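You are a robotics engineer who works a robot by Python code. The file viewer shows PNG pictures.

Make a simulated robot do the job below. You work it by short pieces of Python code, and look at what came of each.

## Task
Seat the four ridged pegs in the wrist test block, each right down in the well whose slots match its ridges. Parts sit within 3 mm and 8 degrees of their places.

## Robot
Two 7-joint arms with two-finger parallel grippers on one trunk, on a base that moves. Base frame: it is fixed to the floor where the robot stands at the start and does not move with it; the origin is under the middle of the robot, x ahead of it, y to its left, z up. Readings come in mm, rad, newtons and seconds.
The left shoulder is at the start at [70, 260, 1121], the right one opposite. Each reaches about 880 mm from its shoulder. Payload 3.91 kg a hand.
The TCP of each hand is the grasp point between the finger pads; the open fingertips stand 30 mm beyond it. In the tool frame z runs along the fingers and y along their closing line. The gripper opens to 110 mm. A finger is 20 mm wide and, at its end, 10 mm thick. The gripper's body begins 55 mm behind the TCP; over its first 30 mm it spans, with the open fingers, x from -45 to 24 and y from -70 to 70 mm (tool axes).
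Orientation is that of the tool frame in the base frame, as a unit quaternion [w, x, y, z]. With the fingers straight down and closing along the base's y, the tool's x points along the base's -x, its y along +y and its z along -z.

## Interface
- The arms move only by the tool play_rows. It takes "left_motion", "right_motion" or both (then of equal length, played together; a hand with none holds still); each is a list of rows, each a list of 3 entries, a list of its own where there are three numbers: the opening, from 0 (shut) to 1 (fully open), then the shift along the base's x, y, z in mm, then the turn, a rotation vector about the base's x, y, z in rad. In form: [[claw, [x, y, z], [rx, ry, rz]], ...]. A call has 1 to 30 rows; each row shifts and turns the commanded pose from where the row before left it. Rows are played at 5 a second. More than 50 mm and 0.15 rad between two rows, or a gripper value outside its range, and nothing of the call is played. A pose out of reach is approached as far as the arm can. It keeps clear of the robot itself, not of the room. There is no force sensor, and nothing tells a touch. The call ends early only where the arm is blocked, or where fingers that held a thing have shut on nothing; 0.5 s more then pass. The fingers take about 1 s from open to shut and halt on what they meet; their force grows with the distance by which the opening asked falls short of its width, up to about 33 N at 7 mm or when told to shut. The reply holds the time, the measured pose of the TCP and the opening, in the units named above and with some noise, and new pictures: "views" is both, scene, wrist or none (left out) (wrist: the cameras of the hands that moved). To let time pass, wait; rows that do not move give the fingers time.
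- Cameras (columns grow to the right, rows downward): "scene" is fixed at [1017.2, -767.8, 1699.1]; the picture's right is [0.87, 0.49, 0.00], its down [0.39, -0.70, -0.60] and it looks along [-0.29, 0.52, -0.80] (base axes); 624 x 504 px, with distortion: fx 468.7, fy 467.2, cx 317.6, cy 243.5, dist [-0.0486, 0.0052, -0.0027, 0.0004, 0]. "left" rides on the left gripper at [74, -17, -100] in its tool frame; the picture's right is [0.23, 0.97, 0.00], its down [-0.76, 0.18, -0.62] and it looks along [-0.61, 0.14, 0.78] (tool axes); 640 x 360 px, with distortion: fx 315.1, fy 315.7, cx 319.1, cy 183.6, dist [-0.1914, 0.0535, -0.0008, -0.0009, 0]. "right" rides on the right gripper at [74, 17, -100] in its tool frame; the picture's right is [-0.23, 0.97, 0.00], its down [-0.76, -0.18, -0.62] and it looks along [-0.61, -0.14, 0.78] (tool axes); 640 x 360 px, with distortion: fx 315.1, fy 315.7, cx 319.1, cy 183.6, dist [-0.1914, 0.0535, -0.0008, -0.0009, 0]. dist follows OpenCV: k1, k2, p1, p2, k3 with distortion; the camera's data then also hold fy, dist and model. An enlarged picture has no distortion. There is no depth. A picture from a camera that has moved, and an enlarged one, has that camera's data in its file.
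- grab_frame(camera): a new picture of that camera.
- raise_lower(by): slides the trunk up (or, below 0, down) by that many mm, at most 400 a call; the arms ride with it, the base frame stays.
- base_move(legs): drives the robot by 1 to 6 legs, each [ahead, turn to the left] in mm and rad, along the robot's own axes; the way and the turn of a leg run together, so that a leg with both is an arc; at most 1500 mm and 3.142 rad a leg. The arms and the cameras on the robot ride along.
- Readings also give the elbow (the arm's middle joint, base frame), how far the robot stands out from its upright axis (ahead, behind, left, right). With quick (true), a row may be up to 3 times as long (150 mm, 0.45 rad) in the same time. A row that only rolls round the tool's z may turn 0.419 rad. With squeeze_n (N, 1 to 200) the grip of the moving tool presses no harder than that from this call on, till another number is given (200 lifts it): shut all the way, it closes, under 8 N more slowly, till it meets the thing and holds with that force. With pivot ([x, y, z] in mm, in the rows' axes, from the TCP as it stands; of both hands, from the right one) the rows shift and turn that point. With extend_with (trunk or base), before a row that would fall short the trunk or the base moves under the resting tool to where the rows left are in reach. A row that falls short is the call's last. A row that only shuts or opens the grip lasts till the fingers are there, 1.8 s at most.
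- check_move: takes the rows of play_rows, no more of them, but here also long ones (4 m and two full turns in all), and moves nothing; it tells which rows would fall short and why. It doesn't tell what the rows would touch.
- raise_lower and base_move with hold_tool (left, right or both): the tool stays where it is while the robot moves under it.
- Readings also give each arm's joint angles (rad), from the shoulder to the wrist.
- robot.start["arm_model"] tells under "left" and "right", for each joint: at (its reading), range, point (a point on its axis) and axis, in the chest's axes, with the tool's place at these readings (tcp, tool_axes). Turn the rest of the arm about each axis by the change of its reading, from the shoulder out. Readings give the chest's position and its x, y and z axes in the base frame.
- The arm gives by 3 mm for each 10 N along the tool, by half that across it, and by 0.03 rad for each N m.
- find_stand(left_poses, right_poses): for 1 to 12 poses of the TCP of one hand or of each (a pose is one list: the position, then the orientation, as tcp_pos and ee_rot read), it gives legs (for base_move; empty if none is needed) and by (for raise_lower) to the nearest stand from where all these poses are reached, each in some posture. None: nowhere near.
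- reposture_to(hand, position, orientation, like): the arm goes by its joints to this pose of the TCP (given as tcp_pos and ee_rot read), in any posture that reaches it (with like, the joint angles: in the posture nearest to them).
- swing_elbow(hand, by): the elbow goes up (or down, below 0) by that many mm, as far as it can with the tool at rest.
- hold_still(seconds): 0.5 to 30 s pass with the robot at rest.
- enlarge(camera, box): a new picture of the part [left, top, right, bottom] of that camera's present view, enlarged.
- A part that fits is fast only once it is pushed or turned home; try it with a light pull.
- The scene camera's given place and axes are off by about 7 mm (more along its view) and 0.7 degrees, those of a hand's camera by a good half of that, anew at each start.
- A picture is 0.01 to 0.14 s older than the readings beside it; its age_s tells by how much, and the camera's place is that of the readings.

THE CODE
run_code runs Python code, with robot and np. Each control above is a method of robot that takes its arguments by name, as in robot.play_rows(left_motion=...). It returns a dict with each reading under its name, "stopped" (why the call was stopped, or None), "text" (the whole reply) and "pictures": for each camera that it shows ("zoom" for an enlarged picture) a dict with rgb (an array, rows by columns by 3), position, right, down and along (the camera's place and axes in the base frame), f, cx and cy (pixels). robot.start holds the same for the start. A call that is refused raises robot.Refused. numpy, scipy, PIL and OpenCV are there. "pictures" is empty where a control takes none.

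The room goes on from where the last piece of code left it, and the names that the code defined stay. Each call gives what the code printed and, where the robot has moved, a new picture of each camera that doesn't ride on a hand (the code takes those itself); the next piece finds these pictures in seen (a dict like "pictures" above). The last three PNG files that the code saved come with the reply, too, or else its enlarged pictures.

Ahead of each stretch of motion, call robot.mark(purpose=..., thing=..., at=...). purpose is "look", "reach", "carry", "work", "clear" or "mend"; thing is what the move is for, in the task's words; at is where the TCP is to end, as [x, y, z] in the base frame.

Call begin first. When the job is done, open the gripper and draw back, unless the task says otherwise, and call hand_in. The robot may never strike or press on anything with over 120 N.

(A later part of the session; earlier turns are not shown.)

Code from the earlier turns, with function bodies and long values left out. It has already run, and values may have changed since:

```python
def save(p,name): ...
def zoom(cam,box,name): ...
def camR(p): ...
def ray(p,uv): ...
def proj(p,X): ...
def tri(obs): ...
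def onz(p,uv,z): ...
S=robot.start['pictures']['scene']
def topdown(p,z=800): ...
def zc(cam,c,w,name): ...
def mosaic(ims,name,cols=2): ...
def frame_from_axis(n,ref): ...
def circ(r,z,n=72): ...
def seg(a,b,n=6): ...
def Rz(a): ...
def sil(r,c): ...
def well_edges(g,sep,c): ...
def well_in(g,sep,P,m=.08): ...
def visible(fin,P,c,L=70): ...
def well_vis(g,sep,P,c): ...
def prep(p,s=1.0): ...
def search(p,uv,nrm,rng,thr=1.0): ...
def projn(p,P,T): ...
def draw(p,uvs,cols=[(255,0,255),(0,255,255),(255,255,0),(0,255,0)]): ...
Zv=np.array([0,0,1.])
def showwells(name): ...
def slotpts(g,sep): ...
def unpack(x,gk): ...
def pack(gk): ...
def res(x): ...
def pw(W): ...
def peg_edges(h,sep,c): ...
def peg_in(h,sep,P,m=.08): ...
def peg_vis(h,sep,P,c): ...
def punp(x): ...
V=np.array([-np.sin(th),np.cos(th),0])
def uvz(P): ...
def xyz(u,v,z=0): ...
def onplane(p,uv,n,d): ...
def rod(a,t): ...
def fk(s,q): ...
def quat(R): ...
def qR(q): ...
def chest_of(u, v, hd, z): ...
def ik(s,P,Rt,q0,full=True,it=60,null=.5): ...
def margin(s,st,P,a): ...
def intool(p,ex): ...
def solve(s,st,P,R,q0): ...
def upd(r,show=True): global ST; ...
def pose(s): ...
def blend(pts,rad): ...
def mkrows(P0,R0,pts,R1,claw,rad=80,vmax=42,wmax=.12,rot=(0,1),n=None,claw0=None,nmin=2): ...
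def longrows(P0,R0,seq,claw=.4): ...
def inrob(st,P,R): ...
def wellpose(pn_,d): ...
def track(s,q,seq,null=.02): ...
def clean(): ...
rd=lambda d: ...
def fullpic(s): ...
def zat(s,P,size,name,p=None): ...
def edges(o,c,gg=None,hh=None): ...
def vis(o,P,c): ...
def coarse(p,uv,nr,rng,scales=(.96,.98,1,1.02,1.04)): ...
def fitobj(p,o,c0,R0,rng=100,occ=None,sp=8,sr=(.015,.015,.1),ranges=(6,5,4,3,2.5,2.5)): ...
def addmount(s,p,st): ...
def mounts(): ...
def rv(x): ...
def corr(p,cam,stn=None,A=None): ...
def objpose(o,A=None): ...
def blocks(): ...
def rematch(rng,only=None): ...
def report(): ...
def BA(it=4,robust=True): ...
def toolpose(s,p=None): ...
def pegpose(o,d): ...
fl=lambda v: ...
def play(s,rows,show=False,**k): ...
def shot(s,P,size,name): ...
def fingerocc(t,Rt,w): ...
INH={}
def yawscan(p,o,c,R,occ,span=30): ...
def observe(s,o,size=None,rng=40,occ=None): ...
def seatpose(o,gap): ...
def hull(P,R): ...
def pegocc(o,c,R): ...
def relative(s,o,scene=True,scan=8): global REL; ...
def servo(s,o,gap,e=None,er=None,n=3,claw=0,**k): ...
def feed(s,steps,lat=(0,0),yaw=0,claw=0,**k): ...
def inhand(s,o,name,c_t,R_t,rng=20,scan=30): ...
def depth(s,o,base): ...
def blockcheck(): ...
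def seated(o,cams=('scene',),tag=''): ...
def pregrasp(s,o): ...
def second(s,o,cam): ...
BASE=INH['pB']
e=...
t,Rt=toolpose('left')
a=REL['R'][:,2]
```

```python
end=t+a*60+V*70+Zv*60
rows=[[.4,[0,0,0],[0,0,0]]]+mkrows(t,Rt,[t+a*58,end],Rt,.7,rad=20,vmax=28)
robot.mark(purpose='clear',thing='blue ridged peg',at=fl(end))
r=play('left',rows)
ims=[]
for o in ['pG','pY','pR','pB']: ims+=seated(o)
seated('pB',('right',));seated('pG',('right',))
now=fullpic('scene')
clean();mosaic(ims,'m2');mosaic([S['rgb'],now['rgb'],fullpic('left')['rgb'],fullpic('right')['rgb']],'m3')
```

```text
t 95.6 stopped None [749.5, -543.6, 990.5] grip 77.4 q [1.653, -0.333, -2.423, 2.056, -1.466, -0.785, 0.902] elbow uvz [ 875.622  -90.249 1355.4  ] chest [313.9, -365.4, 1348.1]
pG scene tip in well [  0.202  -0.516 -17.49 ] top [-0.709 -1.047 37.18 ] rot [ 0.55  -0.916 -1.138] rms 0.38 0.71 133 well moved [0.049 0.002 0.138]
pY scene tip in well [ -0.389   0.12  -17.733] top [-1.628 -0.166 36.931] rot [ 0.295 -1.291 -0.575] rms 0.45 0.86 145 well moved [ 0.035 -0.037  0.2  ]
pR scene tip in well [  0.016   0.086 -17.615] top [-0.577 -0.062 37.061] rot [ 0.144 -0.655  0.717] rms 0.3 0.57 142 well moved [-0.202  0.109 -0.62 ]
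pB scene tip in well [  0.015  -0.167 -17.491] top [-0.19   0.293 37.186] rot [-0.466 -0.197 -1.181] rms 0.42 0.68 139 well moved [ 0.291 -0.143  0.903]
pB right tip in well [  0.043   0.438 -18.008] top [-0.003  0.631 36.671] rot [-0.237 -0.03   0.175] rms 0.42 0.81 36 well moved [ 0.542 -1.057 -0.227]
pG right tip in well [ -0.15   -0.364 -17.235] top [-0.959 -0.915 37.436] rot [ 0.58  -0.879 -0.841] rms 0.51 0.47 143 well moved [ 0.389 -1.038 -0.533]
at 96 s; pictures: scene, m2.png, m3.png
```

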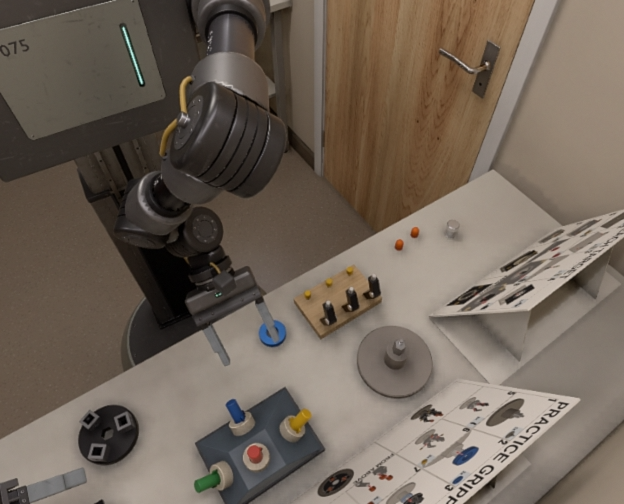

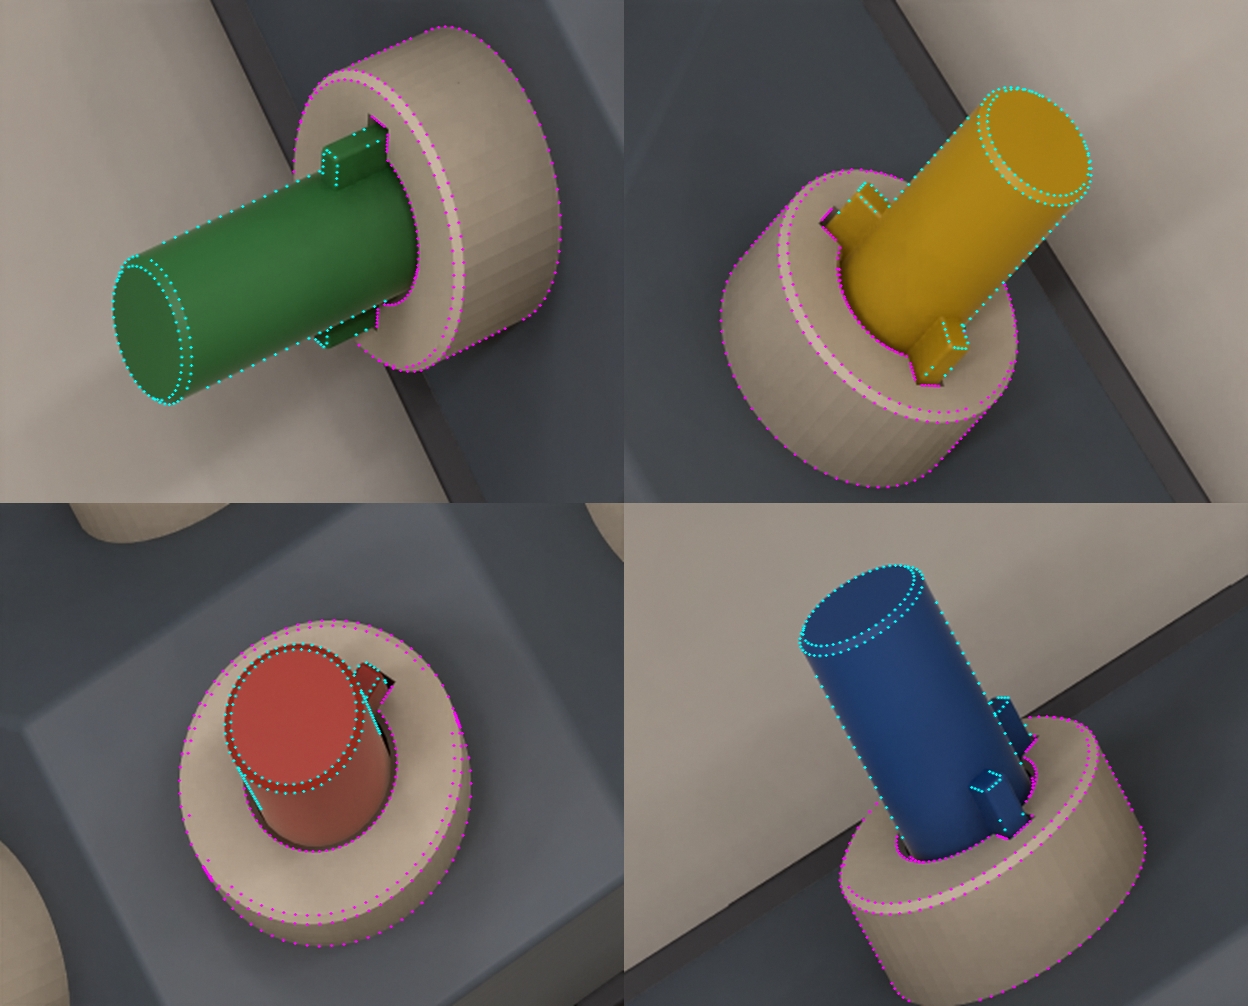

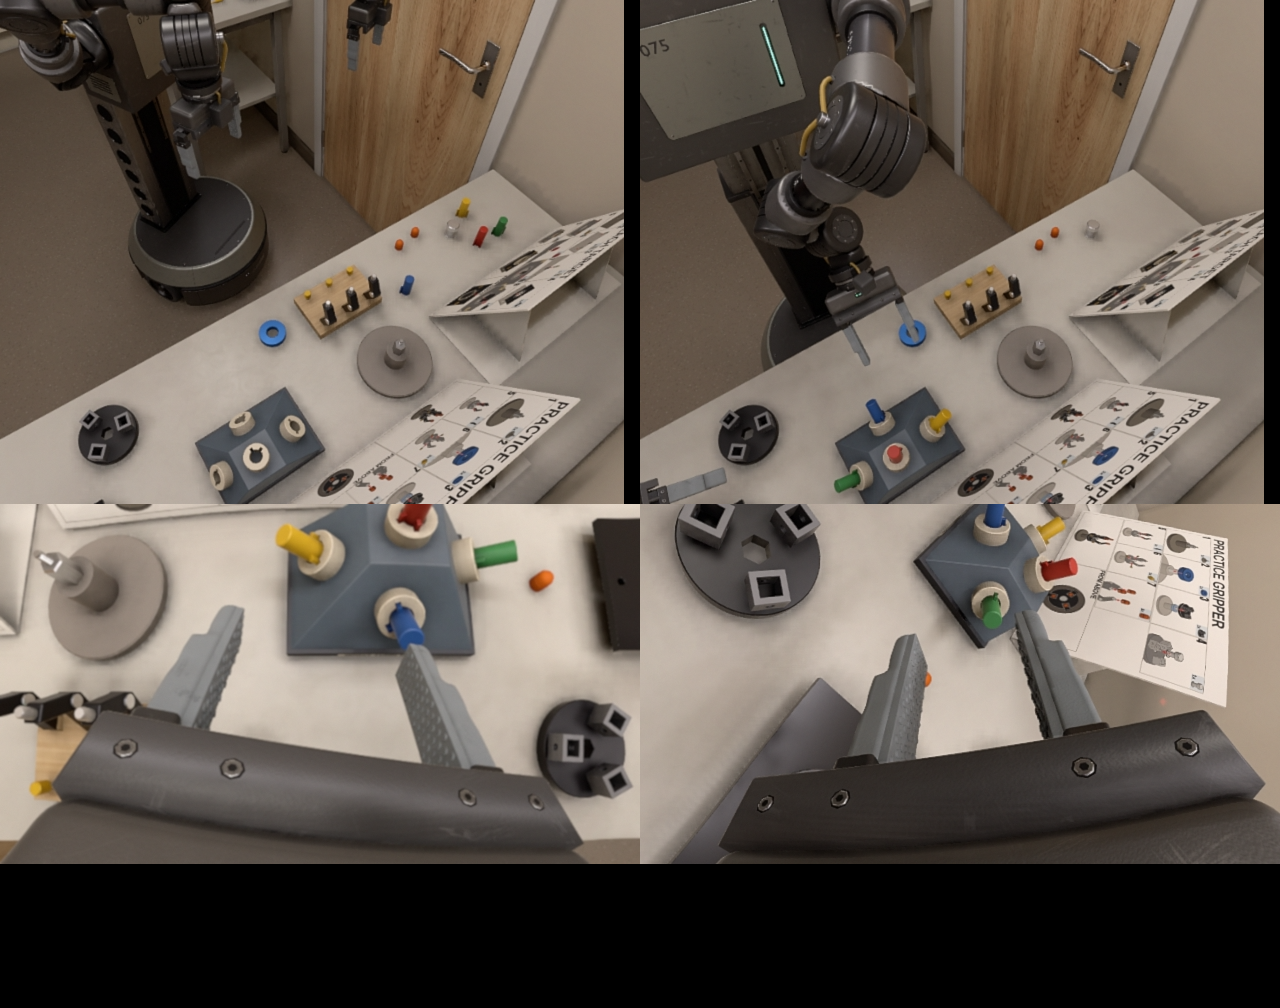

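Request:
hand_in()

```text
Handed in.
```

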